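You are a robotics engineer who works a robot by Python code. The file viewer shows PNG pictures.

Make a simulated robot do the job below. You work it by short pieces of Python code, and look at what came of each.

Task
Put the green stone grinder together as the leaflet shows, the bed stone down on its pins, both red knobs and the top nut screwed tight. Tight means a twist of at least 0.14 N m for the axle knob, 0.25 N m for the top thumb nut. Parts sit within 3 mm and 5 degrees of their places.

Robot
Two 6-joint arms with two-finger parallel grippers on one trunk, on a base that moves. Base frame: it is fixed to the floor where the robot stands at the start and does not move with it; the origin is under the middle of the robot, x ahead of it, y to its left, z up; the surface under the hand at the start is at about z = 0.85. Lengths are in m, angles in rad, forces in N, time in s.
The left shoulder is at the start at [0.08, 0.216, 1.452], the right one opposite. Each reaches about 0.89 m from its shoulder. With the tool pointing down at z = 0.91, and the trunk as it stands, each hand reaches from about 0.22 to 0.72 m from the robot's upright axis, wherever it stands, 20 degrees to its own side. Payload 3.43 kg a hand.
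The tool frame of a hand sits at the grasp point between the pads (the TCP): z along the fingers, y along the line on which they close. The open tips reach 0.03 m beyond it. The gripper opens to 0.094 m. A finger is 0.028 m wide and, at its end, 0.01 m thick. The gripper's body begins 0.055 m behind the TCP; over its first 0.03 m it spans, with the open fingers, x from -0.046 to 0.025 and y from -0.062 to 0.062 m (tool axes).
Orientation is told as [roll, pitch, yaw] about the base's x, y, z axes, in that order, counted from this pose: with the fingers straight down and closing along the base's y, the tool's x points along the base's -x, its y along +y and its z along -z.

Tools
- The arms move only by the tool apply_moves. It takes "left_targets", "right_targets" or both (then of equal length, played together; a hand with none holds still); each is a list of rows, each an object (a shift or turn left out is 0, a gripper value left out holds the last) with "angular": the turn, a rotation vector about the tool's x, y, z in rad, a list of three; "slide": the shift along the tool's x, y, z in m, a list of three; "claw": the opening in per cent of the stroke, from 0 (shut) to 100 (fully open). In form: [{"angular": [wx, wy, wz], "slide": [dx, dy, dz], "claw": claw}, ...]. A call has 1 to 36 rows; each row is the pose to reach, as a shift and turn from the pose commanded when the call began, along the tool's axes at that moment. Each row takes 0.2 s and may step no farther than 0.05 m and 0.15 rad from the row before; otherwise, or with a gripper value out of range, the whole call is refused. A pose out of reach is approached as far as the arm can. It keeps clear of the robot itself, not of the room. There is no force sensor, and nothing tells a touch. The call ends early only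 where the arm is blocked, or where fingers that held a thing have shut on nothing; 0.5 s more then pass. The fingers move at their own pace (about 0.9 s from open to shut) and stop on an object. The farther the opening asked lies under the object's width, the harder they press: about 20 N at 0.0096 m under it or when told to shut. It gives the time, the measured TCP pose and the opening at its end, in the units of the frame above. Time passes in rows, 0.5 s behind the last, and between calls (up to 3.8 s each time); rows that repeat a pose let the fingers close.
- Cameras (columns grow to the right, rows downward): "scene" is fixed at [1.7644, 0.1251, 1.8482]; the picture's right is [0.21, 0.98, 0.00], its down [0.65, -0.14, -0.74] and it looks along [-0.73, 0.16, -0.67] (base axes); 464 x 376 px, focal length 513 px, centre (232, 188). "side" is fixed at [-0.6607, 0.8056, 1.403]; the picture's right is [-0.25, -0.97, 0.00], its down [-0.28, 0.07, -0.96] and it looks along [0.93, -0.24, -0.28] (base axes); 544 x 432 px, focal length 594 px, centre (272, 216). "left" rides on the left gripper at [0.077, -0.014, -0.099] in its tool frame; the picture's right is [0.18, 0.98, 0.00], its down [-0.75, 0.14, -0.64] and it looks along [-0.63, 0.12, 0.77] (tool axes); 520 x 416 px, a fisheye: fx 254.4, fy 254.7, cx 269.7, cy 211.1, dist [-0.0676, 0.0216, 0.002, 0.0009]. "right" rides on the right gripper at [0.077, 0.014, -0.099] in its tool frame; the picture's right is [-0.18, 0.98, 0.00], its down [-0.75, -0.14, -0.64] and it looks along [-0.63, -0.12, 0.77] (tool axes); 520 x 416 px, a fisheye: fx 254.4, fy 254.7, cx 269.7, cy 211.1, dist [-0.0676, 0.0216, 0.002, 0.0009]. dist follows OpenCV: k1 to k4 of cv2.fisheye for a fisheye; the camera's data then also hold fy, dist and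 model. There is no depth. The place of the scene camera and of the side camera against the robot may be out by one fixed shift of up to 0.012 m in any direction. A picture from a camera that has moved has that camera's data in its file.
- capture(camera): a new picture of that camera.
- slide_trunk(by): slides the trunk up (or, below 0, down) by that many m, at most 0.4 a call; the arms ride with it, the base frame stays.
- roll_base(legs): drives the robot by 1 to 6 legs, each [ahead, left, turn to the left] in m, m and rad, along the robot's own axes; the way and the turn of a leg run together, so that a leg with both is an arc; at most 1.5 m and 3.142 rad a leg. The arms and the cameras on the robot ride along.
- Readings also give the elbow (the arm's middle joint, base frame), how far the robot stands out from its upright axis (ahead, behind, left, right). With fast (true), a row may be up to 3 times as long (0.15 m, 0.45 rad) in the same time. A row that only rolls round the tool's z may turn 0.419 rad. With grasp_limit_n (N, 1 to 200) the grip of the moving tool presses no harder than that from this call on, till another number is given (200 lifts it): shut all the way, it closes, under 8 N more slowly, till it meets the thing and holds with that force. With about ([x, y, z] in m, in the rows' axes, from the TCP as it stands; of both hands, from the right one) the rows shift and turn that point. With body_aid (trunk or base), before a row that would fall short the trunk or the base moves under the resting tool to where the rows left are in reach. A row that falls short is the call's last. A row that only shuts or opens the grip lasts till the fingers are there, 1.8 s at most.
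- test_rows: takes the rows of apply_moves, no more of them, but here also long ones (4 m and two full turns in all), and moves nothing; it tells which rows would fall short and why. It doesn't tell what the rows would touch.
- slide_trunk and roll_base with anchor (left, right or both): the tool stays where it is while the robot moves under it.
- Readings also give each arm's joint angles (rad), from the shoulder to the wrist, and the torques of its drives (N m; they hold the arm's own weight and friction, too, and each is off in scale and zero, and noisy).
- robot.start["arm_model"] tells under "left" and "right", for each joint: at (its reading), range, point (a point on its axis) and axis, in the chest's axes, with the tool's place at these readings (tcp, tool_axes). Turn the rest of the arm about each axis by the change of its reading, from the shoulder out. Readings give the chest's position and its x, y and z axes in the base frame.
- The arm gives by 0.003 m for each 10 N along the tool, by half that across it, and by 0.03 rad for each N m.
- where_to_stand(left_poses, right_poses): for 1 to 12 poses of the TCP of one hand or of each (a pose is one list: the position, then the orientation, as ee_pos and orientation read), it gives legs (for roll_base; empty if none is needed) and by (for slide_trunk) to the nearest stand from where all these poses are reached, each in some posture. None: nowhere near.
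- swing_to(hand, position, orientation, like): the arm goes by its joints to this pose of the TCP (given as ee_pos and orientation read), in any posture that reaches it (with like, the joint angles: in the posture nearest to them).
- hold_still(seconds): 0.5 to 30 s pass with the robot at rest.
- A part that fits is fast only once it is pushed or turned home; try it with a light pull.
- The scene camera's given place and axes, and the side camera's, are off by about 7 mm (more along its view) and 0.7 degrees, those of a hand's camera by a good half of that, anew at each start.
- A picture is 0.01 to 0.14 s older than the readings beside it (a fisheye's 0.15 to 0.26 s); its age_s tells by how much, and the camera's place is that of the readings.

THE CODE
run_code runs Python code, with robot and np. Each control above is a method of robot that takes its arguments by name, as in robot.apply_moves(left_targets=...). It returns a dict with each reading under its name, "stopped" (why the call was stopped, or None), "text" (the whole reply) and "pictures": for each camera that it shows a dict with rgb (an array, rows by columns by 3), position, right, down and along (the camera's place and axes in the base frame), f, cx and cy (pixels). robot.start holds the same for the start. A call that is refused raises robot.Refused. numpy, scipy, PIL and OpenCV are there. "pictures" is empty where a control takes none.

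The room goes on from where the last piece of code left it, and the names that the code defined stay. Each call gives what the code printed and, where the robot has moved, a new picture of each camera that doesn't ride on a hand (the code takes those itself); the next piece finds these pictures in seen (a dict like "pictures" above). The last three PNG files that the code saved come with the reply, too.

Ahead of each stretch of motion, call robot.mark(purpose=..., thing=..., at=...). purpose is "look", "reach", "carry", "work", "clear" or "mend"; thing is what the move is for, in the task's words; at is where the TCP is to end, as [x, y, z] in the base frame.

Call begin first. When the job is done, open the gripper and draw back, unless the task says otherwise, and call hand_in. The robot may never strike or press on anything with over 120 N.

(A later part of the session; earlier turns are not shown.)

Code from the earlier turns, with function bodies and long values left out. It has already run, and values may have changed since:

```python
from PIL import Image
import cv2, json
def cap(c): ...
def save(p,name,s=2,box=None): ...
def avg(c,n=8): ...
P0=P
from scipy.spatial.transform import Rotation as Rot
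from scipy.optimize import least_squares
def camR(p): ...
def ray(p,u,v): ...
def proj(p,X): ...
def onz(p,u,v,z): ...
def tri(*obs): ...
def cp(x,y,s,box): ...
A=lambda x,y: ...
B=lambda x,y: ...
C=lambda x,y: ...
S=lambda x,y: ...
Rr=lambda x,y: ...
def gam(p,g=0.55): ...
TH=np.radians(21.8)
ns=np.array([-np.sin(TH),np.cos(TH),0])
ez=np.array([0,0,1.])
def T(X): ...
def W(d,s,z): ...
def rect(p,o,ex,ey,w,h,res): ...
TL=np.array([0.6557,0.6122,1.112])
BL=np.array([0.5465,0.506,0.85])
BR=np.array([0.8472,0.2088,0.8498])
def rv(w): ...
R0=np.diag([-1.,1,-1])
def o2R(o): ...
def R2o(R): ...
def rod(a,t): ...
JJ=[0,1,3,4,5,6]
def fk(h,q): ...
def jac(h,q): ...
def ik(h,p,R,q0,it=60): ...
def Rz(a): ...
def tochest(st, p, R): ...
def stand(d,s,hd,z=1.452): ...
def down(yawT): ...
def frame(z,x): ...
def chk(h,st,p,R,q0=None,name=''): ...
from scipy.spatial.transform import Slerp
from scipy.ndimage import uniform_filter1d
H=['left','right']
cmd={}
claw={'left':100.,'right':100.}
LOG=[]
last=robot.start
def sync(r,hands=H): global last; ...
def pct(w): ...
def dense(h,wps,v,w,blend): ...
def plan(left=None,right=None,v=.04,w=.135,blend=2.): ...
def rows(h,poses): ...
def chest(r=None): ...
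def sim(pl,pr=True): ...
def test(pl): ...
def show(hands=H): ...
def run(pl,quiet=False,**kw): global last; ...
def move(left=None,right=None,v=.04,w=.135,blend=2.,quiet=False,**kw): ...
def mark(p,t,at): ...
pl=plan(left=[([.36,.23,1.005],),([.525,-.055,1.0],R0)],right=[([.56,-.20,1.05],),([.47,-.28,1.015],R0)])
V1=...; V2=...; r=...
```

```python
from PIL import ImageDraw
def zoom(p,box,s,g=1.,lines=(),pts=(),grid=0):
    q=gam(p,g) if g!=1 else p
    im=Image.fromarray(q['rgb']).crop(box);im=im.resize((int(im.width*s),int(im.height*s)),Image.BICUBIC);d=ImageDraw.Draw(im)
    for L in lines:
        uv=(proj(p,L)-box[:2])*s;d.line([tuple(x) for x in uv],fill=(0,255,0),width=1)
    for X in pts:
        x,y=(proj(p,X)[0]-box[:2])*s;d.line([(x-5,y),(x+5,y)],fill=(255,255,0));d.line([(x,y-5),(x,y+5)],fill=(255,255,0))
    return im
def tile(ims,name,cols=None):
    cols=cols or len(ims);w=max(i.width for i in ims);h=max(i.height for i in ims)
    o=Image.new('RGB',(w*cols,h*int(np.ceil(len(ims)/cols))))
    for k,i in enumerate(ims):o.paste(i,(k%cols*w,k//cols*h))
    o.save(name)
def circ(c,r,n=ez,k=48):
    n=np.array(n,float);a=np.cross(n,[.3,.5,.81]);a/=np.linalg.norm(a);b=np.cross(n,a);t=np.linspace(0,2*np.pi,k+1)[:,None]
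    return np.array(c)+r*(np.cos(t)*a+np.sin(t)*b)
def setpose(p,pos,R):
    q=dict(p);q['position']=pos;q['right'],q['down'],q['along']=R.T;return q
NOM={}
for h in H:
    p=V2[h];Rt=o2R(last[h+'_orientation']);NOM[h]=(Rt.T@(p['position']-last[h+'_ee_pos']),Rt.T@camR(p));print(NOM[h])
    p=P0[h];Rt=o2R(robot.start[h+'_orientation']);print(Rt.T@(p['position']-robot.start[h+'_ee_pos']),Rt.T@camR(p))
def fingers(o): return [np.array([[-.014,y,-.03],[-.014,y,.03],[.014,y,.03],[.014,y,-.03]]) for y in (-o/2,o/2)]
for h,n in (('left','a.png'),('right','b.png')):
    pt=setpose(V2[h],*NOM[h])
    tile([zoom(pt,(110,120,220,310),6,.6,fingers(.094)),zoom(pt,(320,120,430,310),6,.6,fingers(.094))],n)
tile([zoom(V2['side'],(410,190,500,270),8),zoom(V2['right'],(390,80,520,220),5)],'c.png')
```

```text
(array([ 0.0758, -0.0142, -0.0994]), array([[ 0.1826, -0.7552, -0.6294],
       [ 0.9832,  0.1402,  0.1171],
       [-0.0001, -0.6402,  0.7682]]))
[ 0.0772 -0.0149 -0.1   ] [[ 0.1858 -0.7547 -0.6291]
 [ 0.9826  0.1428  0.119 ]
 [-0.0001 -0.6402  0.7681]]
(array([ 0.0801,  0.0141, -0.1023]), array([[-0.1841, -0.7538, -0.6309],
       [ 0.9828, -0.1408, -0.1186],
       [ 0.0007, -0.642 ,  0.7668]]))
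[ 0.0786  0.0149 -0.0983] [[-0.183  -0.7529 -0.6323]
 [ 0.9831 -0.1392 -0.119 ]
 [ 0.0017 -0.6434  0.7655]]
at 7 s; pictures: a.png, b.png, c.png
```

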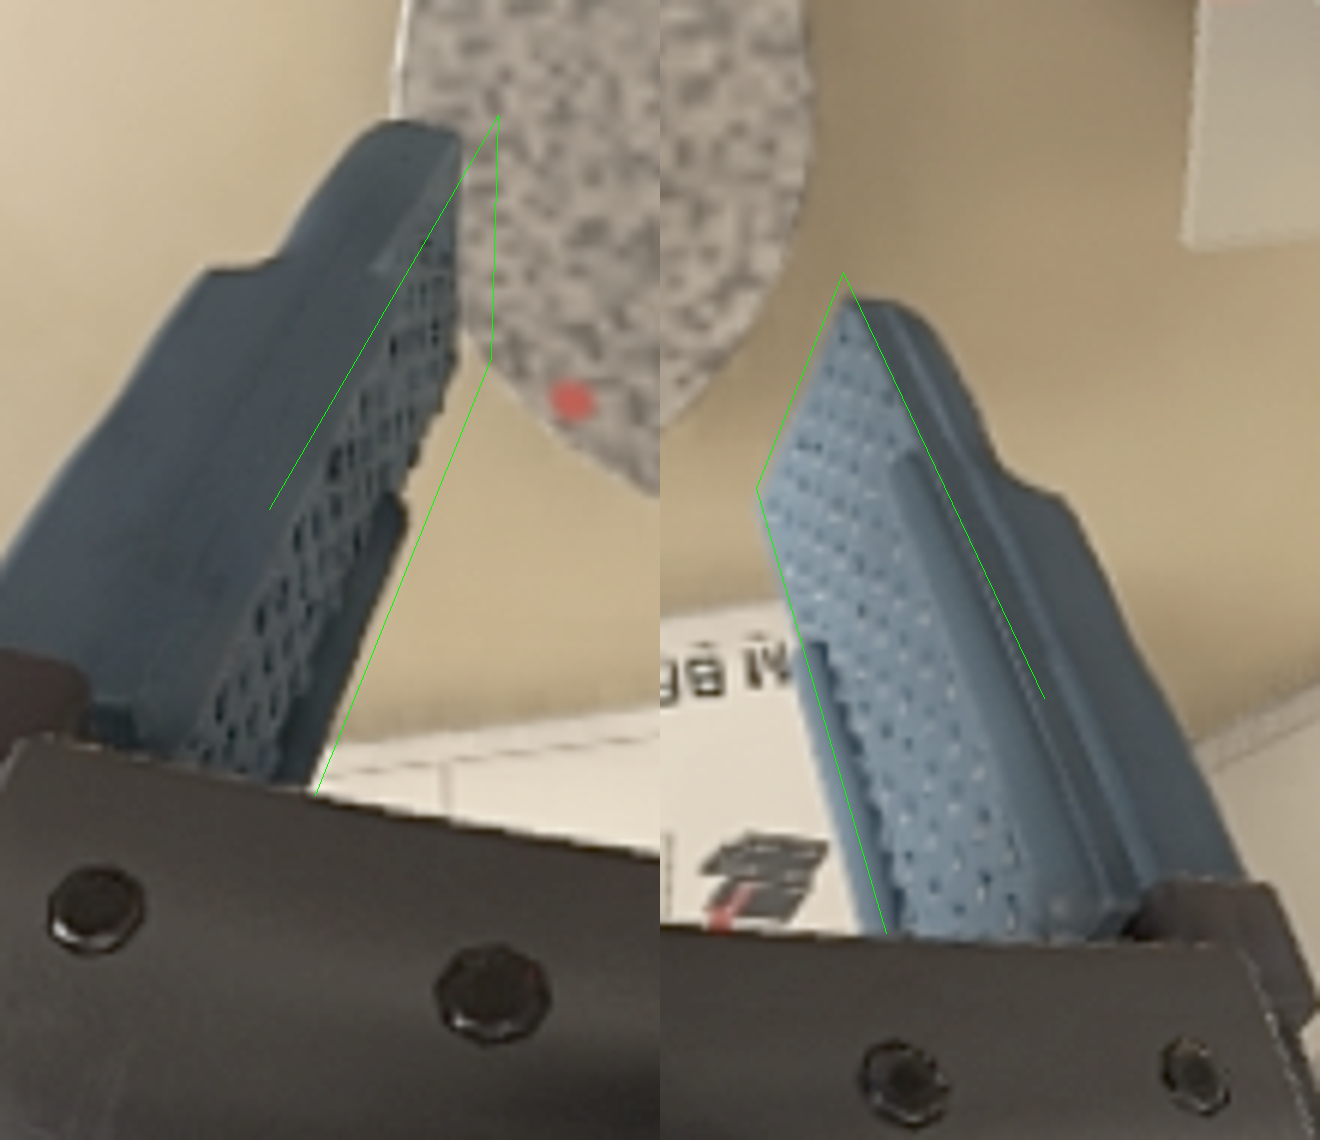

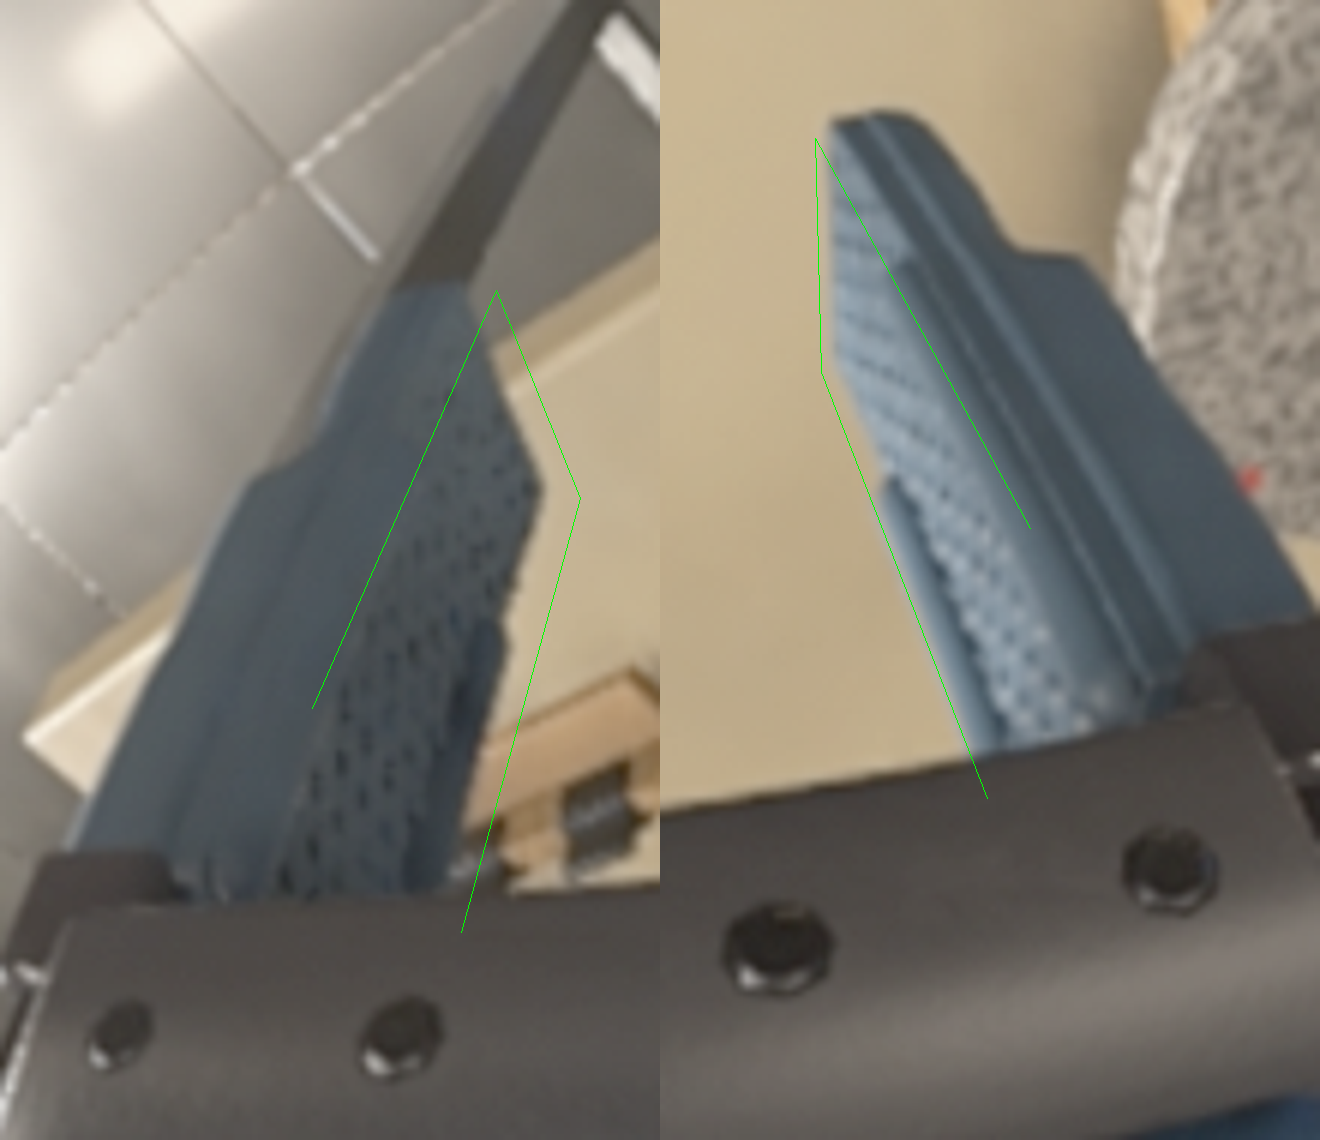

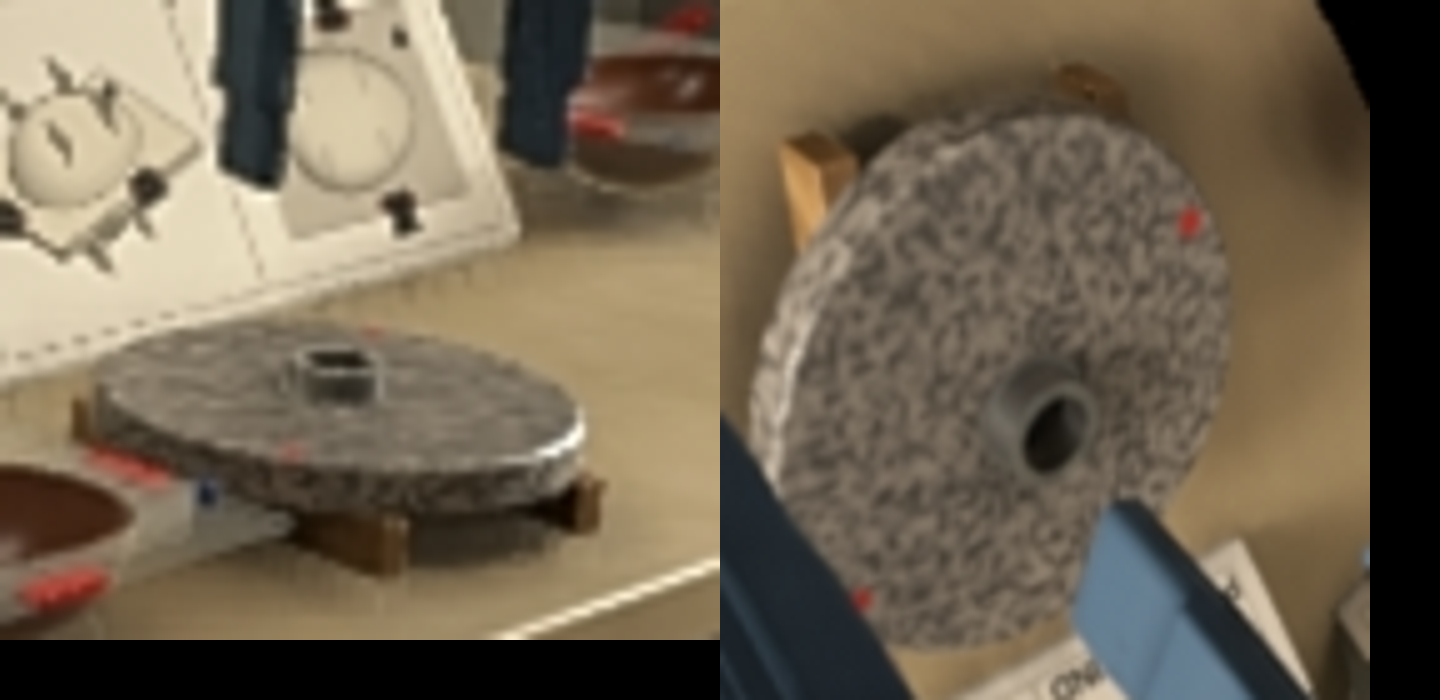

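```python
def nomR(sg):
    r=np.array([sg*0.1843,0.9829,0]);a=np.array([-0.6305,sg*0.1182,0.7671]);r/=np.linalg.norm(r);a-=r*(a@r);a/=np.linalg.norm(a);return np.c_[r,np.cross(a,r),a]
NOM={'left':(np.array([.0772,-.0143,-.0992]),nomR(1)),'right':(np.array([.0772,.0143,-.0992]),nomR(-1))}
def orth(R): u,s,v=np.linalg.svd(R);return u@v
def toolpose(h,pic,r):
    Rc=orth(camR(pic))@NOM[h][1].T;Rr_=o2R(r[h+'_orientation']);R=orth(2*Rc+Rr_)
    return ((pic['position']-R@NOM[h][0])+np.array(r[h+'_ee_pos']))/2,R
VIEW={}   # name -> dict(cam,pic,tp,tR)
def addview(n,cam,pic,r=None,tp=None):
    v={'cam':cam,'pic':pic,'d':np.zeros(6),'sig':(.0008,.0012)}
    if cam in H: v['tp'],v['tR']=tp if tp is not None else toolpose(cam,pic,r)
    VIEW[n]=v
addview('L0','left',P0['left'],robot.start);addview('R0','right',P0['right'],robot.start)
addview('L1','left',V1['left'],LOG[0][1]);addview('R1','right',V1['right'],LOG[0][1])
addview('L2','left',V2['left'],last);addview('R2','right',V2['right'],last)
addview('sc','scene',V2['scene']);addview('sd','side',V2['side'])
CE={c:np.zeros(6) for c in ['left','right','scene','side']}
def intool(h,pic,ce=None):
    e=(ce or CE)[h];return setpose(pic,NOM[h][0]+e[:3],rv(e[3:])@NOM[h][1])
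def V(n,ce=None,dv=None):
    v=VIEW[n];e=(ce or CE)[v['cam']];p=v['pic']
    if v['cam'] in H:
        d=v['d'] if dv is None else dv;h=v['cam'];R=rv(d[3:])@v['tR']
        return setpose(p,v['tp']+d[:3]+R@(NOM[h][0]+e[:3]),R@rv(e[3:])@NOM[h][1])
    return setpose(p,p['position']+e[:3],rv(e[3:])@orth(camR(p)))
def blob(p,uv,kind,rad=6):
    u,v=uv;u0,v0=int(u-rad),int(v-rad);a=p['rgb'][max(v0,0):v0+2*rad+1,max(u0,0):u0+2*rad+1].astype(float)
    f={'red':a[...,0]-a[...,1],'blue':a[...,2]-a[...,0],'dark':-a.sum(2),'bright':a.sum(2)}[kind]
    f=f-np.median(f);f=np.clip(f-.3*f.max(),0,None);yy,xx=np.mgrid[:f.shape[0],:f.shape[1]]
    return (max(u0,0)+(f*xx).sum()/f.sum()+.5,max(v0,0)+(f*yy).sum()/f.sum()+.5)
OBS=[] # (point, view, uv, sigma)
def ob(pt,vn,uv,kind=None,rad=6,sig=.4):
    if kind: uv=blob(VIEW[vn]['pic'],uv,kind,rad)
    OBS.append((pt,vn,np.array(uv,float),sig))
for vn,uv in [('R0',(210,120.5)),('L1',(283,243)),('L2',(325.5,102.5)),('R2',(484,124.5)),('sc',(100.4,192)),('sd',(446.4,246.3))]: ob('dotA',vn,uv,'red',8 if vn=='L2' else 5 if vn[0]!='s' else 3)
for vn,uv in [('L2',(205.5,187)),('sc',(64,225)),('sd',(456.6,231.3))]: ob('dotB',vn,uv,'red',6 if vn=='L2' else 3)
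for vn,uv in [('R0',(249.5,63.5)),('L2',(424.5,64)),('sc',(124.4,168.8)),('sd',(436,251.6))]: ob('bpin1',vn,uv,'blue',8 if vn=='L2' else 4,.6)
for vn,uv in [('R0',(351.5,12.5)),('L1',(461,199))]: ob('bpin2',vn,uv,'blue',5,.6)
for vn,uv,rad in [('R0',(305,16.5),16),('L1',(430,189.5),14),('sc',(149,155.6),7)]: ob('mark1',vn,uv,'red',rad,1)
for vn,uv in [('R0',(189.3,163.5)),('L2',(259.2,151.3)),('R2',(456.3,166.6)),('sc',(82.4,205)),('sd',(452,235))]: ob('collar',vn,uv,None,sig=.6)
g1=lambda x,y:(110+x/6,120+y/6);g2=lambda x,y:(320+(x-660)/6,120+y/6)
# gripper features: (name, hand, sign, opening, uv)
GOBS=[('tipN','left',-1,.094,g1(461,130)),('tipF','left',-1,.094,g1(459,365)),('tipN','left',1,.094,g2(846,297)),('tipF','left',1,.094,g2(760,510)),
('s1','left',-1,0,g1(97,909)),('s2','left',-1,0,g1(493,993)),('s2','left',1,0,g2(905,1083)),('s1','left',1,0,g2(1196,1076)),('step','left',-1,.094,g1(207,269)),('step','left',1,.094,g2(1060,495)),
('tipN','right',-1,.094,g1(468,283)),('tipF','right',-1,.094,g1(543,490)),('tipN','right',1,.094,g2(828,121)),('tipF','right',1,.094,g2(833,358)),
('s1','right',-1,0,g1(120,1036)),('s2','right',-1,0,g1(402,1037)),('s2','right',1,0,g2(779,948)),('s1','right',1,0,g2(1170,870)),('step','right',-1,.094,g1(250,480)),('step','right',1,.094,g2(1080,258))]
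GP=np.array([.014,.002,.03, .025,.04,-.06, .025,.022,-.06, .014,.016,.0, 0,0])
PTS={}
def BA(pr=True):
    global GP
    names=sorted({o[0] for o in OBS if sum(x[0]==o[0] for x in OBS)>1});vs=sorted({o[1] for o in OBS if VIEW[o[1]]['cam'] in H});cs=list(CE)
    for n in names:
        if n not in PTS: PTS[n]=tri(*[(V(o[1]),*o[2]) for o in OBS if o[0]==n])[0]
    x0=np.r_[np.concatenate([CE[c] for c in cs]),GP,np.concatenate([VIEW[v]['d'] for v in vs]),np.concatenate([PTS[n] for n in names])]
    byv={}
    for o in OBS:
        if o[0] in names: byv.setdefault(o[1],[]).append(o)
    byv={v:([names.index(o[0]) for o in l],np.array([o[2] for o in l]),np.array([o[3] for o in l])[:,None]) for v,l in byv.items()}
    def un(x):
        ce={c:x[6*i:6*i+6] for i,c in enumerate(cs)};g=x[24:38];dv={v:x[38+6*i:44+6*i] for i,v in enumerate(vs)};return ce,g,dv,x[38+6*len(vs):].reshape(-1,3)
    def f(x):
        ce,g,dv,X=un(x);R=[]
        for v,(ix,uv,sg) in byv.items(): R.append(((proj(V(v,ce,dv.get(v)),X[ix])-uv)/sg).ravel())
        it={h:intool(h,P0[h],ce) for h in H}
        for n,h,sg,o,uv in GOBS:
            Y={'tipN':[g[0],sg*(o/2+g[1]),g[2]],'tipF':[-g[0],sg*(o/2+g[1]),g[2]],'s1':[g[3],sg*g[4],g[5]],'s2':[g[6],sg*g[7],g[8]],'step':[g[9],sg*(o/2+g[10]),g[11]]}[n]
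            R.append((proj(it[h],Y)[0]-uv)/(.3 if n[1] in '12' else .6))
        for c in cs: R.append(ce[c]/(np.r_[[.0025]*3,[.005]*3] if c in H else np.r_[[.008]*3,[.008]*3]))
        for v in vs: R.append(dv[v]/np.repeat(VIEW[v]['sig'],3))
        R.append([(g[0]-.014)/.0005,(g[1]-.001)/.002,(g[2]-.03)/.001,(g[3]-g[6])/.0003,(g[5]-g[8])/.001,(g[3]-.025)/.002,g[12],g[13]])
        return np.concatenate(R)
    s=least_squares(f,x0,loss='soft_l1',f_scale=2,x_scale=1e-3,max_nfev=30);ce,g,dv,X=un(s.x);CE.update(ce);GP=g
    for v in vs:VIEW[v]['d']=dv[v]
    sd_=np.sqrt(np.diag(np.linalg.pinv(s.jac.T@s.jac)))
    for n,x in zip(names,X):PTS[n]=x
    if pr:
        print('rms',np.sqrt(np.mean(s.fun**2)),'max',np.abs(s.fun).max())
        for i,c in enumerate(cs):print(c,np.round(CE[c]*1e3,1),'+-',np.round(sd_[6*i:6*i+6]*1e3,1))
        print('GP',GP)
        for i,n in enumerate(names):
            if not n.startswith('_'):print(n,PTS[n],'T',T(PTS[n]),np.round(sd_[38+6*len(vs)+3*i:][:3]*1e3,1),[ (o[1],round(float(np.linalg.norm(proj(V(o[1]),PTS[n])[0]-o[2])),1)) for o in OBS if o[0]==n])
for n,a,b in [('posttop',A(853,237),C(350,120)),('pin1',A(883,337),C(253,340)),('pin2',A(759,398),C(469,295)),('roller1',A(133,263),C(1235,565)),('tcorner',A(1110,545),C(42,440)),('bridge',B(983,60),S(890,940)),('hub',B(578,973),S(1086,503))]:
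    ob(n,'sc',a[1:],sig=.6);ob(n,'sd',b[1:],sig=.6)
ob('nut','sc',B(850,240)[1:]);ob('nut','R0',(402.5,52.5),sig=.6)
BA()
```

```text
rms 0.38279612467605906 max 1.5909916240053217
left [-0.3  1.1  1.6  0.2  1.5 -4.1] +- [1.  0.4 1.4 1.5 3.4 2. ]
right [ 0.3 -0.1 -0.9 -3.2 -3.6 -0.4] +- [1.  0.4 1.5 1.5 3.3 1.9]
scene [-2.7 -0.4 -0.9 -2.7 -2.8 -0.3] +- [5.7 5.9 6.  4.5 4.5 3.8]
side [ 3.6  1.2  4.4 -2.1 -2.2 -3.2] +- [6.  5.6 6.4 4.9 4.7 3.5]
GP [ 0.0137  0.0017  0.03    0.0243  0.0402 -0.0655  0.0242  0.0221 -0.0654  0.0132  0.0163  0.0015  0.     -0.    ]
bpin1 [0.5963 0.0609 0.9052] T [ 0.5762 -0.1649  0.9052] [1.2 0.8 1.9] [('R0', 0.4), ('L2', 0.1), ('sc', 0.8), ('sd', 0.3)]
bpin2 [0.5433 0.1939 0.9033] T [ 0.5764 -0.0217  0.9033] [1.3 1.4 2.2] [('R0', 0.3), ('L1', 0.3)]
bridge [0.5089 0.3798 0.9209] T [0.6136 0.1636 0.9209] [3.3 2.  2.6] [('sc', 0.0), ('sd', 0.0)]
collar [ 0.7181 -0.057   0.8989] T [ 0.6456 -0.3196  0.8989] [1.3 0.7 1.9] [('R0', 0.1), ('L2', 0.3), ('R2', 0.4), ('sc', 0.2), ('sd', 0.2)]
dotA [ 0.6639 -0.0094  0.889 ] T [ 0.613  -0.2553  0.889 ] [1.2 0.6 1.7] [('R0', 0.2), ('L1', 0.1), ('L2', 0.1), ('R2', 0.2), ('sc', 0.2), ('sd', 0.2)]
dotB [ 0.7725 -0.1048  0.8893] T [ 0.6784 -0.3841  0.8893] [1.6 0.8 2. ] [('L2', 0.1), ('sc', 0.1), ('sd', 0.2)]
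hub [1.0896 0.0761 0.8888] T [ 1.04   -0.334   0.8888] [3.  1.9 3.1] [('sc', 0.0), ('sd', 0.1)]
mark1 [0.5452 0.137  0.8989] T [ 0.5571 -0.0752  0.8989] [1.4 1.4 2.4] [('R0', 0.3), ('L1', 0.4), ('sc', 0.3)]
nut [0.5988 0.2793 0.8688] T [0.6597 0.037  0.8688] [1.6 1.6 2.7] [('sc', 0.1), ('R0', 0.1)]
pin1 [0.6715 0.8906 0.9358] T [0.9542 0.5775 0.9358] [5.  3.5 4.4] [('sc', 0.3), ('sd', 0.2)]
pin2 [0.7101 0.7938 0.9358] T [0.9541 0.4733 0.9358] [4.7 3.2 4.1] [('sc', 0.3), ('sd', 0.3)]
posttop [0.693  0.8403 1.0296] T [0.9555 0.5229 1.0296] [5.2 3.5 4.2] [('sc', 0.3), ('sd', 0.3)]
roller1 [0.4322 0.4944 0.8862] T [0.5849 0.2985 0.8862] [3.8 2.3 3. ] [('sc', 0.2), ('sd', 0.1)]
tcorner [0.7875 0.9998 0.8512] T [1.1024 0.6358 0.8512] [5.1 3.9 5.1] [('sc', 0.2), ('sd', 0.2)]
at 7 s; pictures: none, as the robot has not moved
```

```python
def best(h):
    n=[k for k in VIEW if VIEW[k]['cam']==h][-1];v=VIEW[n];return v['tp']+v['d'][:3],rv(v['d'][3:])@v['tR']
for h in H: print(best(h)[0],R2o(best(h)[1]),cmd[h][0]);cmd[h]=best(h)
c0=np.array([.7182,-.0571,.889])
mark('reach','bed stone',c0+[0,0,.031])
move(left=[(c0+[0,0,.085],R0,pct(.065)),(c0+[0,0,.05],R0,pct(.05))],v=.03)
def snap(tag,cams=('left','right','scene','side'),n=4):
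    for c in cams: addview({'left':'L','right':'R','scene':'sc','side':'sd'}[c]+tag,c,avg(c,n),last)
snap('3')
Ls=[circ(c0,.0825),circ(c0,.016),circ(c0+[0,0,.010],.016),circ(c0+[0,0,.010],.011)]
zoom(V('L3'),(140,30,400,280),4,.7,Ls).save('a.png')
tile([zoom(V('R3'),(400,90,520,220),6,.7,Ls),zoom(V('sd3'),(410,190,500,270),8,.7,Ls)],'b.png')
```

```text
[ 0.6953 -0.0535  1.0029] [-0.0001 -0.0028 -0.0001] [ 0.6951 -0.0534  1.003 ]
[ 0.642  -0.2788  1.0168] [ 0.0004 -0.0015  0.0018] [ 0.6426 -0.2783  1.0152]
left T [ 0.6476 -0.3189  0.9365] meas-cmd mm [ 1.9  0.8 -2.5] rot mrad [2.6 1.1 2. ] open 0.0497 q [-0.529  0.59   0.833  0.    -1.428  0.529] tau [-0.02 17.33  6.33  0.06 -0.04  0.  ]
at 9 s; pictures: scene, side, a.png, b.png
```

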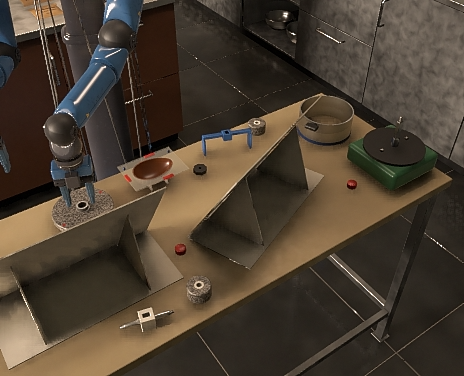

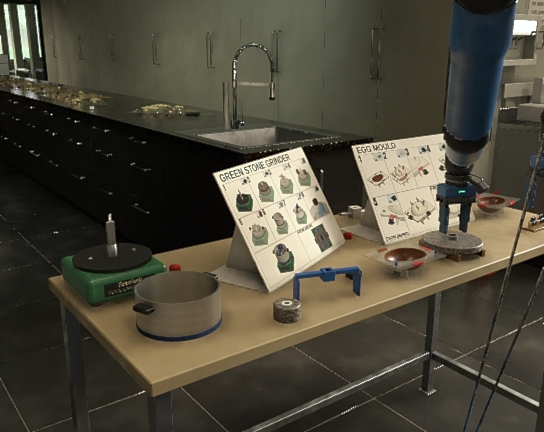

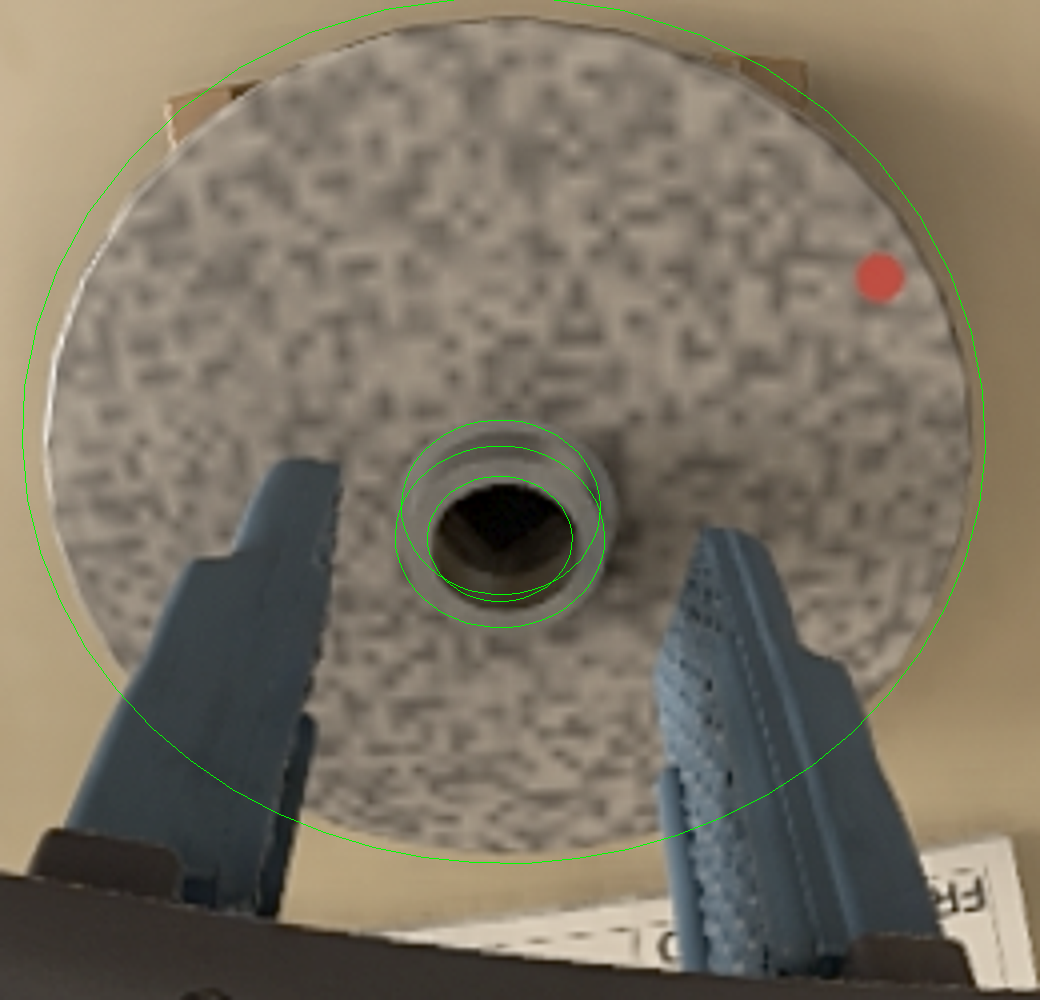

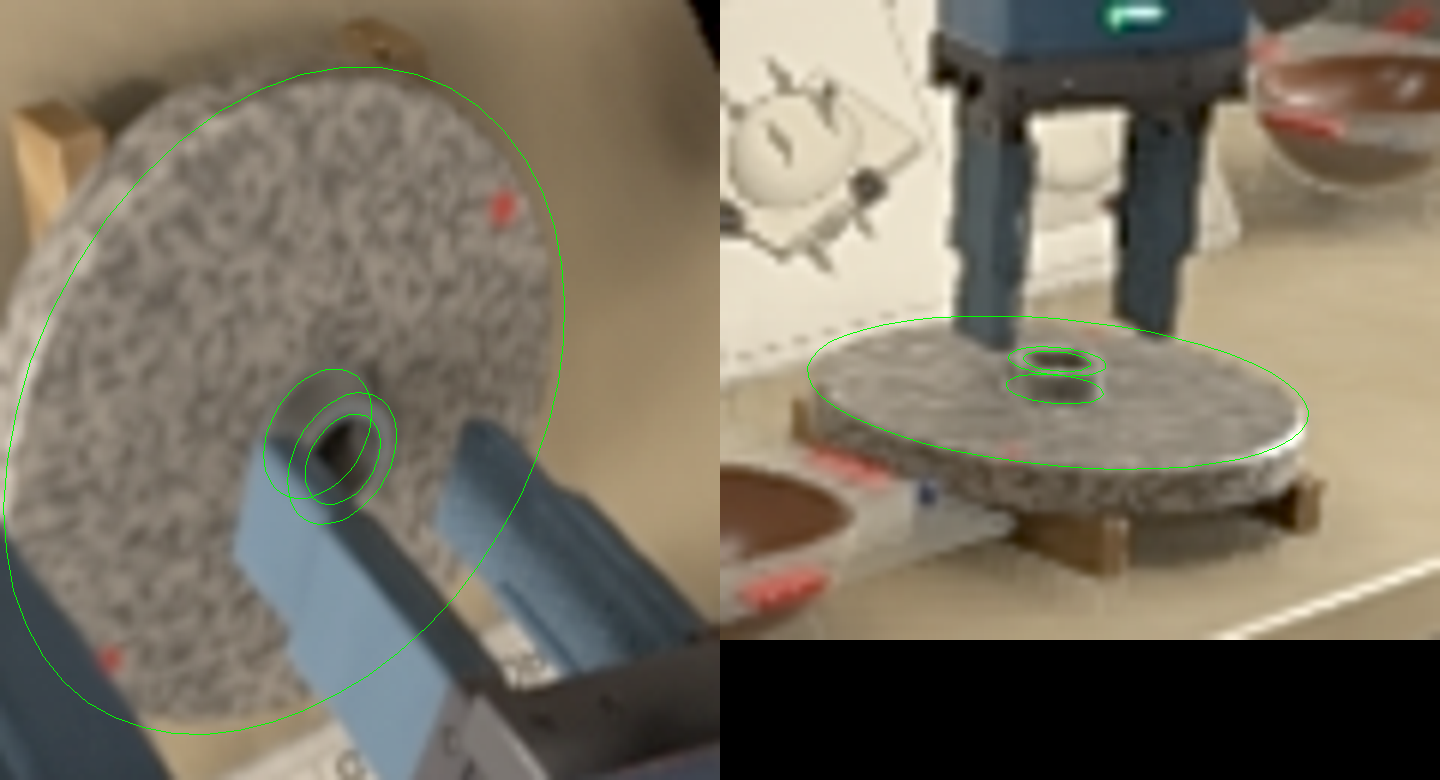

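```python
def gray(a): return cv2.cvtColor(a,cv2.COLOR_RGB2GRAY).astype(np.float32)
def match(ref,vn,X,ex=np.array([1.,0,0]),ey=np.array([0,1.,0]),hw=.009,sr=.004,res=.00025,blur=2):
    a=gray(rect(V(ref) if isinstance(ref,str) else ref,X-hw*(ex+ey),ex,ey,2*hw+1e-9,2*hw+1e-9,res));pv=V(vn) if isinstance(vn,str) else vn
    b=gray(rect(pv,X-(hw+sr)*(ex+ey),ex,ey,2*(hw+sr)+1e-9,2*(hw+sr)+1e-9,res))
    a=cv2.GaussianBlur(a,(0,0),blur);b=cv2.GaussianBlur(b,(0,0),blur)
    m=cv2.matchTemplate(b,a,cv2.TM_CCOEFF_NORMED);j,i=np.unravel_index(m.argmax(),m.shape)
    if not(0<i<m.shape[1]-1 and 0<j<m.shape[0]-1): return None,0
    sub=lambda l,c,r:(l-r)/(2*(l-2*c+r))
    dx=(i+sub(*m[j,i-1:i+2])-(m.shape[1]-1)/2)*res;dy=(j+sub(*m[j-1:j+2,i])-(m.shape[0]-1)/2)*res
    return proj(pv,X+dx*ex+dy*ey)[0],m.max()
for k,a in enumerate(np.radians(np.arange(0,360,30))):
    X=c0+.06*np.array([np.cos(a),np.sin(a),0]);n=f'_st{k}';ob(n,'L2',proj(V('L2'),X)[0],sig=.2)
    for vn in ['L3','L1','R0','R2']:
        uv,sc_=match('L2',vn,X)
        if sc_>.8: ob(n,vn,uv,sig=.2)
print([(v,sum(o[1]==v for o in OBS)) for v in VIEW])
z3=lambda x,y:(140+x/4,30+y/4)
ob('dotA','L3',z3(880,278),'red',10);ob('collar','L3',z3(504,548),sig=.5)
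GOBS+=[('tipN','left',-1,.0498,z3(340,465)),('tipN','left',1,.0498,z3(703,528)),('tipF','left',1,.0498,z3(655,677)),('step','left',-1,.0498,z3(190,560)),('step','left',1,.0498,z3(841,662))]
BA();print(best('left'),VIEW['L3']['d'],cmd['left'][0]);print([round(PTS[n][2],4) for n in PTS if n.startswith('_st')])
```

```text
[('L0', 0), ('R0', 16), ('L1', 8), ('R1', 0), ('L2', 16), ('R2', 13), ('sc', 13), ('sd', 11), ('L3', 9), ('R3', 0), ('sc3', 0), ('sd3', 0)]
rms 0.43543383588371865 max 1.928329247030712
left [-1.   1.4  2.9  0.3 -0.2 -3.5] +- [0.7 0.3 1.2 1.3 3.1 1.5]
right [-0.3 -0.5  0.4 -3.8 -6.  -1. ] +- [0.7 0.2 1.2 1.2 3.  1.5]
scene [-2.2  0.1 -1.3 -2.  -3.7  0.3] +- [5.6 5.9 6.  4.5 4.5 3.8]
side [ 4.2  0.9  3.7 -1.7 -1.9 -2.6] +- [6.  5.6 6.4 4.8 4.7 3.4]
GP [ 0.0136  0.0011  0.0296  0.0248  0.0392 -0.0651  0.0247  0.0216 -0.065   0.0142  0.0143 -0.0003 -0.     -0.    ]
bpin1 [0.5979 0.0611 0.9033] T [ 0.5778 -0.1654  0.9033] [1.  0.8 1.7] [('R0', 0.4), ('L2', 0.2), ('sc', 0.9), ('sd', 0.2)]
bpin2 [0.5445 0.1943 0.9022] T [ 0.5777 -0.0218  0.9022] [1.1 1.3 2. ] [('R0', 0.2), ('L1', 0.2)]
bridge [0.5101 0.3801 0.9195] T [0.6148 0.1635 0.9195] [3.2 2.  2.5] [('sc', 0.0), ('sd', 0.0)]
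collar [ 0.7196 -0.0567  0.8975] T [ 0.6471 -0.3199  0.8975] [1.1 0.5 1.6] [('R0', 0.2), ('L2', 0.3), ('R2', 0.3), ('sc', 0.3), ('sd', 0.2), ('L3', 0.2)]
dotA [ 0.6655 -0.0092  0.8876] T [ 0.6145 -0.2556  0.8876] [0.9 0.5 1.5] [('R0', 0.2), ('L1', 0.1), ('L2', 0.1), ('R2', 0.2), ('sc', 0.2), ('sd', 0.3), ('L3', 0.0)]
dotB [ 0.7737 -0.1041  0.8876] T [ 0.6797 -0.384   0.8876] [1.3 0.7 1.8] [('L2', 0.1), ('sc', 0.2), ('sd', 0.3)]
hub [1.0907 0.0769 0.8873] T [ 1.0413 -0.3337  0.8873] [2.8 1.9 3. ] [('sc', 0.1), ('sd', 0.1)]
mark1 [0.5465 0.1375 0.8976] T [ 0.5585 -0.0753  0.8976] [1.3 1.3 2.3] [('R0', 0.2), ('L1', 0.2), ('sc', 0.2)]
nut [0.6003 0.2798 0.8677] T [0.6613 0.0368 0.8677] [1.3 1.5 2.6] [('sc', 0.1), ('R0', 0.1)]
pin1 [0.6721 0.8912 0.9347] T [0.955  0.5779 0.9347] [5.  3.5 4.4] [('sc', 0.2), ('sd', 0.2)]
pin2 [0.7108 0.7944 0.9346] T [0.955  0.4736 0.9346] [4.7 3.2 4. ] [('sc', 0.3), ('sd', 0.2)]
posttop [0.6935 0.8409 1.0285] T [0.9562 0.5232 1.0285] [5.1 3.4 4.1] [('sc', 0.3), ('sd', 0.3)]
roller1 [0.4334 0.4947 0.8849] T [0.5861 0.2984 0.8849] [3.8 2.3 2.9] [('sc', 0.2), ('sd', 0.1)]
tcorner [0.788  1.0005 0.8502] T [1.1032 0.6364 0.8502] [5.  3.9 5.1] [('sc', 0.2), ('sd', 0.2)]
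(array([ 0.7186, -0.0564,  0.9373]), array([[-1.    , -0.0008, -0.0034],
       [-0.0008,  1.    ,  0.0022],
       [ 0.0034,  0.0022, -1.    ]])) [-0.0011 -0.0009  0.0007 -0.     -0.0003 -0.0007] [ 0.7182 -0.0571  0.939 ]
[np.float64(0.8878), np.float64(0.8878), np.float64(0.8878), np.float64(0.8878), np.float64(0.8878), np.float64(0.8881), np.float64(0.8878), np.float64(0.8877), np.float64(0.8876), np.float64(0.8876), np.float64(0.8876), np.float64(0.8876)]
at 9 s; pictures: none, as the robot has not moved
```

```python
p=cmd['left'][0]+[.001,-.0003,-.0188]
move(left=[(p,)],v=.015)
def grip(h,c,**kw): return run({h:[(*cmd[h],float(c))]},**kw)
grip('left',0);r_g=last
snap('4',('left',))
mark('carry','bed stone',W(.955,.525,.98))
move(left=[(p+[0,0,.015],None,None,.012),(p+[-.01,.02,.06],)],v=.03);r_l=last
snap('5',('left','side'))
tile([zoom(V('L4'),(120,20,420,300),2.5,.7),zoom(V('L5'),(120,20,420,300),2.5,.7)],'a.png');zoom(V('sd5'),(400,170,500,270),8,.7).save('b.png')
```

```text
left T [ 0.6481 -0.3214  0.9175] meas-cmd mm [ 1.7 -1.  -2.7] rot mrad [2.6 1.1 2. ] open 0.0497 q [-0.529  0.628  0.703  0.    -1.335  0.529] tau [ 0.01 17.67  6.15  0.05 -0.09 -0.02]
left T [ 0.6481 -0.3208  0.9171] meas-cmd mm [ 1.7 -0.4 -3.1] rot mrad [3.3 3.  2. ] open 0.0302 q [-0.529  0.628  0.7    0.    -1.333  0.531] tau [-0.36 19.97  6.64  0.18  0.23 -0.04]
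left T [ 0.6456 -0.2974  0.978 ] meas-cmd mm [ 1.   0.7 -2.2] rot mrad [7.6 5.6 1. ] open 0.0301 q [-0.506  0.49   1.134  0.    -1.632  0.506] tau [-0.16 21.37  8.57  0.03  0.07  0.  ]
at 13 s; pictures: scene, side, a.png, b.png
```

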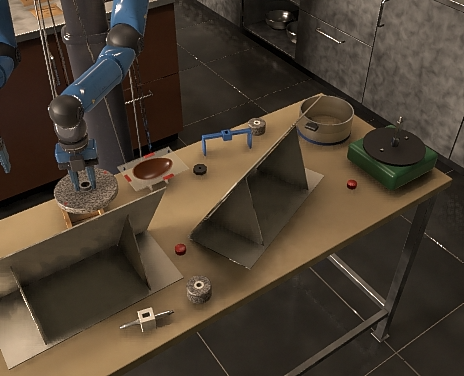

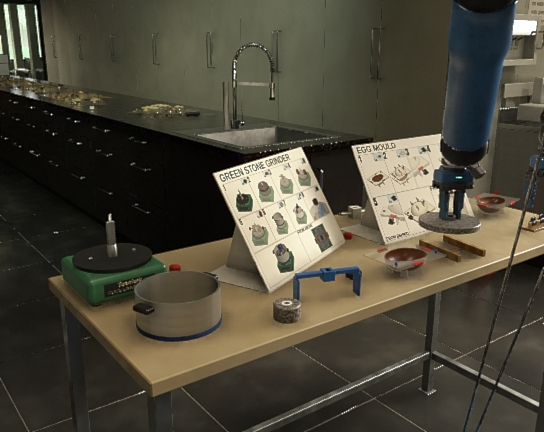

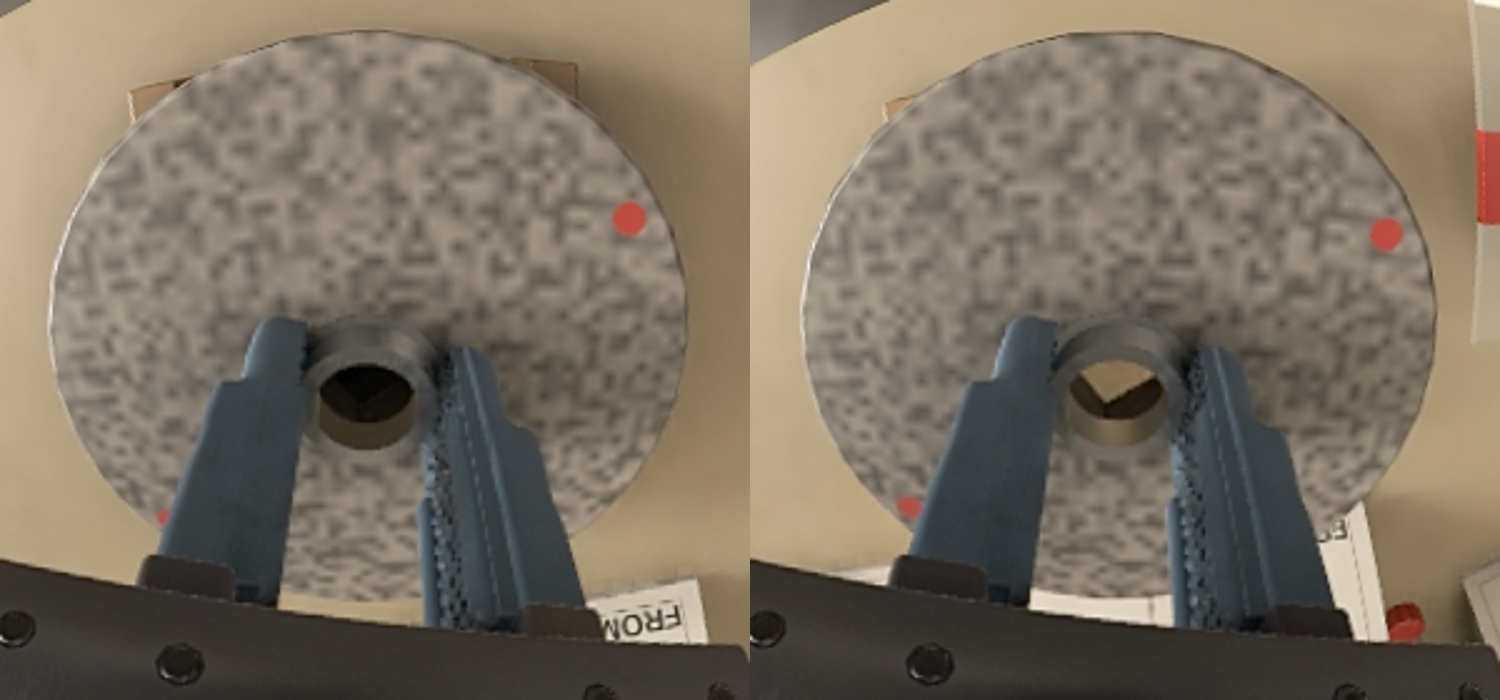

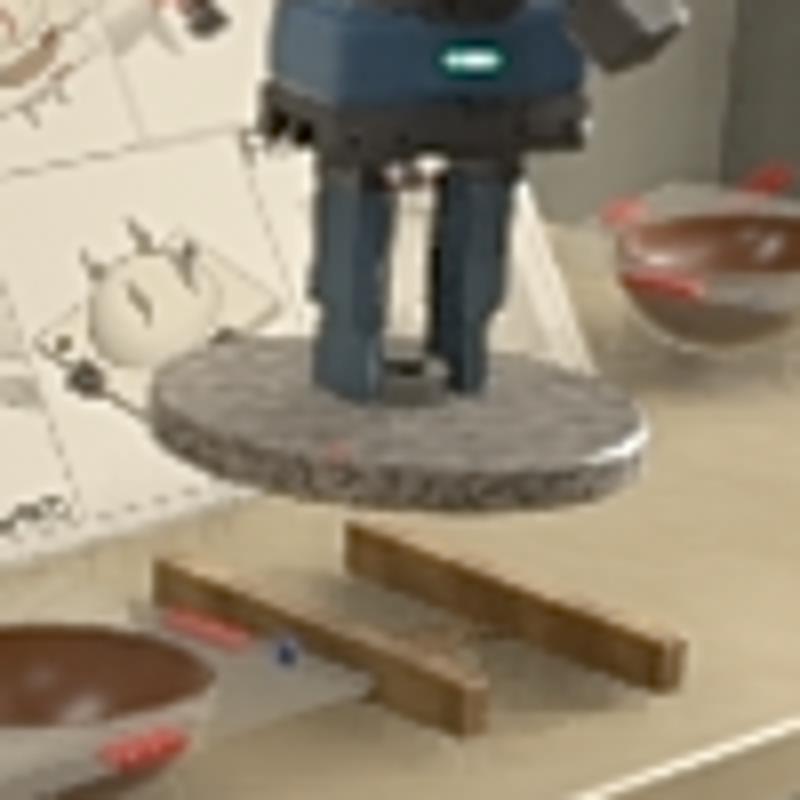

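```python
from scipy.spatial import cKDTree
A=lambda x,y:(V('sc'),*cp(x,y,5,(230,70)))
B=lambda x,y:(V('sc'),*cp(x,y,5,(30,120)))
C=lambda x,y:(V('sd'),*cp(x,y,5,(40,190)))
S=lambda x,y:(V('sd'),*cp(x,y,7,(200,135)))
def quad(a,b,c,d,st=.01):
    n=max(2,int(max(np.linalg.norm(b-a),np.linalg.norm(c-d))/st));m=max(2,int(max(np.linalg.norm(d-a),np.linalg.norm(c-b))/st))
    u=np.linspace(0,1,n)[:,None,None];v=np.linspace(0,1,m)[None,:,None];return ((1-v)*((1-u)*a+u*b)+v*((1-u)*d+u*c)).reshape(-1,3)
def cyl(c,r,z0,z1,k=48): return np.vstack([circ([c[0],c[1],z],r,k=k) for z in np.linspace(z0,z1,max(2,int((z1-z0)/.006)))])
def mkobs():
    global OB,TL,BL,BR
    TL=tri(A(458,130),S(88,268))[0];BL=onz(*S(485,1110),.85);BR=onz(*B(795,590),.85);TR=TL+BR-BL
    OB={'leaf':quad(TL,TR,BR,BL)}
    ex=(BR-BL)/np.linalg.norm(BR-BL);gs=[]
    for g in (onz(*A(388,598),.85),onz(*A(168,878),.85)):
        f=BL+ex*((g-BL)@ex);t=f+(TL-BL)*.85;gs.append(quad(f,g,t,t,.006))
    OB['gusset']=np.vstack(gs)
    eb=onz(*B(588,552),.85);et=onz(*B(682,338),TL[2]);OB['egg']=quad(et,et-.42*ns,eb-.42*ns,eb)
    g=onz(*B(602,850),.85);f=eb+ns*((g-eb)@ns);t=f+(et-eb)*.85;OB['egg gusset']=quad(f,g,t,t,.006)
    OB['table']=quad(W(.515,.64,.85),W(1.103,.64,.85),W(1.103,-.9,.85),W(.515,-.9,.85),.015)
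    OB['drum']=cyl(onz(*A(486,200),.937),.087,.85,.937)
    OB['post']=cyl(W(.955,.525,0),.008,.93,1.03,12)
    OB['base']=np.vstack([quad(W(.855,.425,.918),W(1.055,.425,.918),W(1.055,.625,.918),W(.855,.625,.918)),circ(W(.955,.525,.93),.088)])
    OB['bridge']=np.linspace(onz(*B(865,80),.916),onz(*B(1105,48),.916),20)
    print(T(TL),T(BL),T(BR),T(et),T(eb),T(onz(*A(388,598),.85)))
mkobs()
def dseg(X,a,b): t=np.clip((X-a)@(b-a)/((b-a)@(b-a)),0,1);return np.linalg.norm(X-a-t[:,None]*(b-a),axis=1)
def dbox(Y,lo,hi): q=np.maximum(np.array(lo)-Y,Y-np.array(hi));return np.linalg.norm(np.maximum(q,0),axis=1)+np.minimum(q.max(1),0)
def dcyl(Y,r,z0,z1,c=(0,0)): q=np.c_[np.hypot(Y[:,0]-c[0],Y[:,1]-c[1])-r,np.maximum(z0-Y[:,2],Y[:,2]-z1)];return np.linalg.norm(np.maximum(q,0),axis=1)+np.minimum(q.max(1),0)
HELD={'left':(.081,.031,.05),'right':None}
def clear(h,p,R,o,pts,res,tag):
    sg=-1 if h=='left' else 1
    for n,X in OB.items():
        Y=(X-p)@R;Ya=Y.copy();Ya[:,1]=np.abs(Ya[:,1])
        D={'upper':dseg(X,pts[1],pts[2])-.06,'fore':dseg(X,pts[2],pts[2]+.85*(pts[4]-pts[2]))-.06,'wrist':dseg(X,pts[4],p-.16*R[:,2])-.046,
           'body':dbox(Y,[-.046,-.065,-.125],[.027,.065,-.055]),'cam':np.linalg.norm(Y-[.085,sg*.014,-.112],axis=1)-.03,
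           'finger':np.minimum(dbox(Ya,[-.014,o/2,0],[.014,o/2+.011,.03]),dbox(Ya,[-.014,o/2,-.055],[.014,o/2+.018,0]))}
        if HELD[h]: D['held']=dcyl(Y,*HELD[h])
        for k,d in D.items():
            m=d.min()
            if m<res.get((h,k,n),(9,))[0]: res[(h,k,n)]=(round(float(m),3),tag)
def rep(res,th=.05): print('clearances:',[(k,v) for k,v in sorted(res.items(),key=lambda x:x[1][0]) if v[0]<th][:14])
def sim(pl,th=.04,ch=None,q0=None):
    cpos,cR=ch or chest();res={};out={}
    for h,poses in pl.items():
        q=np.array(q0[h] if q0 else last[h+'_joint angles']);worst=(9,);we=0;dq=0
        for i,(p,R,c) in enumerate(poses):
            qn,e,mar=ik(h,cR.T@(p-cpos),cR.T@R,q);dq=max(dq,np.abs(qn-q).max());q=qn;worst=min(worst,(round(mar,2),i));we=max(we,e)
            clear(h,p,R,max(c/100*.094,.03 if HELD[h] else 0),fk(h,q)[2]@cR.T+cpos,res,i)
        print('sim',h,len(poses),'rows, end q',np.round(q[JJ],2),'worst margin',float(worst[0]),'row',worst[1],'err %.4f dq %.2f'%(we,dq));out[h]=q
    rep(res,th);return out
def basepose(r=None):
    cpos,cR=chest(r);return np.array([cpos[0],cpos[1],np.arctan2(cR[1,0],cR[0,0])])
def Varc(t): return np.eye(2) if abs(t)<1e-6 else np.array([[np.sin(t),-(1-np.cos(t))],[1-np.cos(t),np.sin(t)]])/t
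def legs_to(sts,b=None):
    b=basepose() if b is None else np.array(b[:3]);L=[]
    for st in sts:
        t=(st[2]-b[2]+np.pi)%(2*np.pi)-np.pi;d=Rz(b[2])[:2,:2].T@(np.array(st[:2])-b[:2]);L.append([*map(float,np.linalg.solve(Varc(t),d)),float(t)]);b=np.array(st[:3])
    return L
def simbase(L,qs=None,b=None,z=None,th=.1):
    b=basepose() if b is None else np.array(b[:3]);z=z or chest()[0][2];res={};qs=qs or {h:last[h+'_joint angles'] for h in H};F={h:fk(h,qs[h]) for h in H};mt=9
    for k,l in enumerate(L):
        for f in np.linspace(0,1,25):
            xy=b[:2]+Rz(b[2])[:2,:2]@Varc(l[2]*f)@np.array(l[:2])*f;Rb=Rz(b[2]+l[2]*f);o=np.r_[xy,z]
            mt=min(mt,np.linalg.norm(OB['table'][:,:2]-xy,axis=1).min())
            for h in H: clear(h,Rb@F[h][0]+o,Rb@F[h][1],.06,F[h][2]@Rb.T+o,res,round(float(k+f),2))
        b=np.r_[xy,b[2]+l[2]]
    print('legs',np.round(L,3).tolist(),'axis-table %.3f'%mt);rep(res,th)
b=basepose()
pl=plan(left=[([b[0]+.53,0.0,1.04],R0)],v=.03);qL=sim(pl)['left']
qs={'left':qL,'right':last['right_joint angles']}
for hd in (-21.8,-35):
    off=T(Rz(TH+np.radians(hd))@np.array([.48,-.28,0]));stB=stand(.586-off[0],.298-off[1],hd);print(T([*stB[:2],0]))
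    simbase(legs_to([stB]),qs)
    simbase(legs_to([stand(.82,1.2,-90),stand(1.6,.6,-165),stand(1.6,.37,180)],stB),qs,stB)
```

```text
[0.8478 0.3134 1.1157] [0.7105 0.2535 0.85  ] [ 0.8695 -0.1249  0.85  ] [ 0.9351 -0.2015  1.1157] [ 0.7845 -0.202   0.85  ] [0.8997 0.2535 0.85  ]
sim left 5 rows, end q [-0.45  0.43  1.43 -0.   -1.85  0.45] worst margin 0.15 row 4 err 0.0000 dq 0.10
clearances: []
[0.2443 0.7362 0.    ]
legs [[-0.22, 0.775, -0.002]] axis-table 0.279
clearances: [(('left', 'held', 'leaf'), (-0.005, 0.71)), (('left', 'held', 'gusset'), (0.025, 0.62)), (('left', 'finger', 'leaf'), (0.054, 0.67)), (('left', 'held', 'drum'), (0.054, 1.0)), (('left', 'body', 'leaf'), (0.056, 0.67)), (('right', 'finger', 'bridge'), (0.071, 0.71)), (('left', 'finger', 'drum'), (0.074, 1.0)), (('left', 'held', 'bridge'), (0.075, 0.67)), (('left', 'held', 'base'), (0.079, 1.0)), (('left', 'finger', 'gusset'), (0.085, 0.58)), (('left', 'body', 'gusset'), (0.087, 0.58))]
legs [[-0.065, 0.782, -1.19], [0.001, 1.058, -1.309], [0.03, 0.229, -0.262]] axis-table 0.287
clearances: [(('left', 'held', 'post'), (-0.002, 1.62)), (('left', 'held', 'drum'), (0.054, 0.67)), (('left', 'held', 'base'), (0.061, 2.67)), (('left', 'finger', 'post'), (0.067, 1.5)), (('left', 'finger', 'drum'), (0.074, 0.42)), (('left', 'body', 'post'), (0.074, 1.67)), (('left', 'finger', 'base'), (0.081, 1.92)), (('right', 'finger', 'base'), (0.086, 2.58)), (('right', 'finger', 'drum'), (0.097, 0.25))]
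[0.3534 0.8027 0.    ]
legs [[-0.244, 0.857, -0.232]] axis-table 0.205
clearances: [(('left', 'held', 'leaf'), (-0.006, 0.67)), (('left', 'held', 'gusset'), (0.011, 0.67)), (('left', 'body', 'leaf'), (0.031, 0.71)), (('left', 'finger', 'leaf'), (0.033, 0.71)), (('left', 'held', 'drum'), (0.054, 1.0)), (('left', 'held', 'base'), (0.061, 1.0)), (('left', 'body', 'gusset'), (0.07, 0.62)), (('left', 'finger', 'gusset'), (0.07, 0.58)), (('left', 'finger', 'drum'), (0.074, 0.96)), (('right', 'finger', 'bridge'), (0.074, 0.71)), (('left', 'held', 'bridge'), (0.075, 0.67)), (('left', 'held', 'post'), (0.081, 1.0)), (('left', 'wrist', 'leaf'), (0.09, 0.79)), (('left', 'finger', 'base'), (0.092, 1.0))]
legs [[-0.142, 0.621, -0.96], [0.001, 1.058, -1.309], [0.03, 0.229, -0.262]] axis-table 0.229
clearances: [(('left', 'held', 'post'), (-0.002, 1.62)), (('left', 'held', 'drum'), (0.054, 0.75)), (('left', 'held', 'base'), (0.061, 2.67)), (('left', 'finger', 'post'), (0.067, 1.5)), (('left', 'finger', 'drum'), (0.074, 0.54)), (('left', 'body', 'post'), (0.074, 1.67)), (('left', 'finger', 'base'), (0.081, 1.92)), (('right', 'finger', 'drum'), (0.086, 0.29)), (('right', 'finger', 'base'), (0.086, 2.58))]
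at 13 s; pictures: none, as the robot has not moved
```

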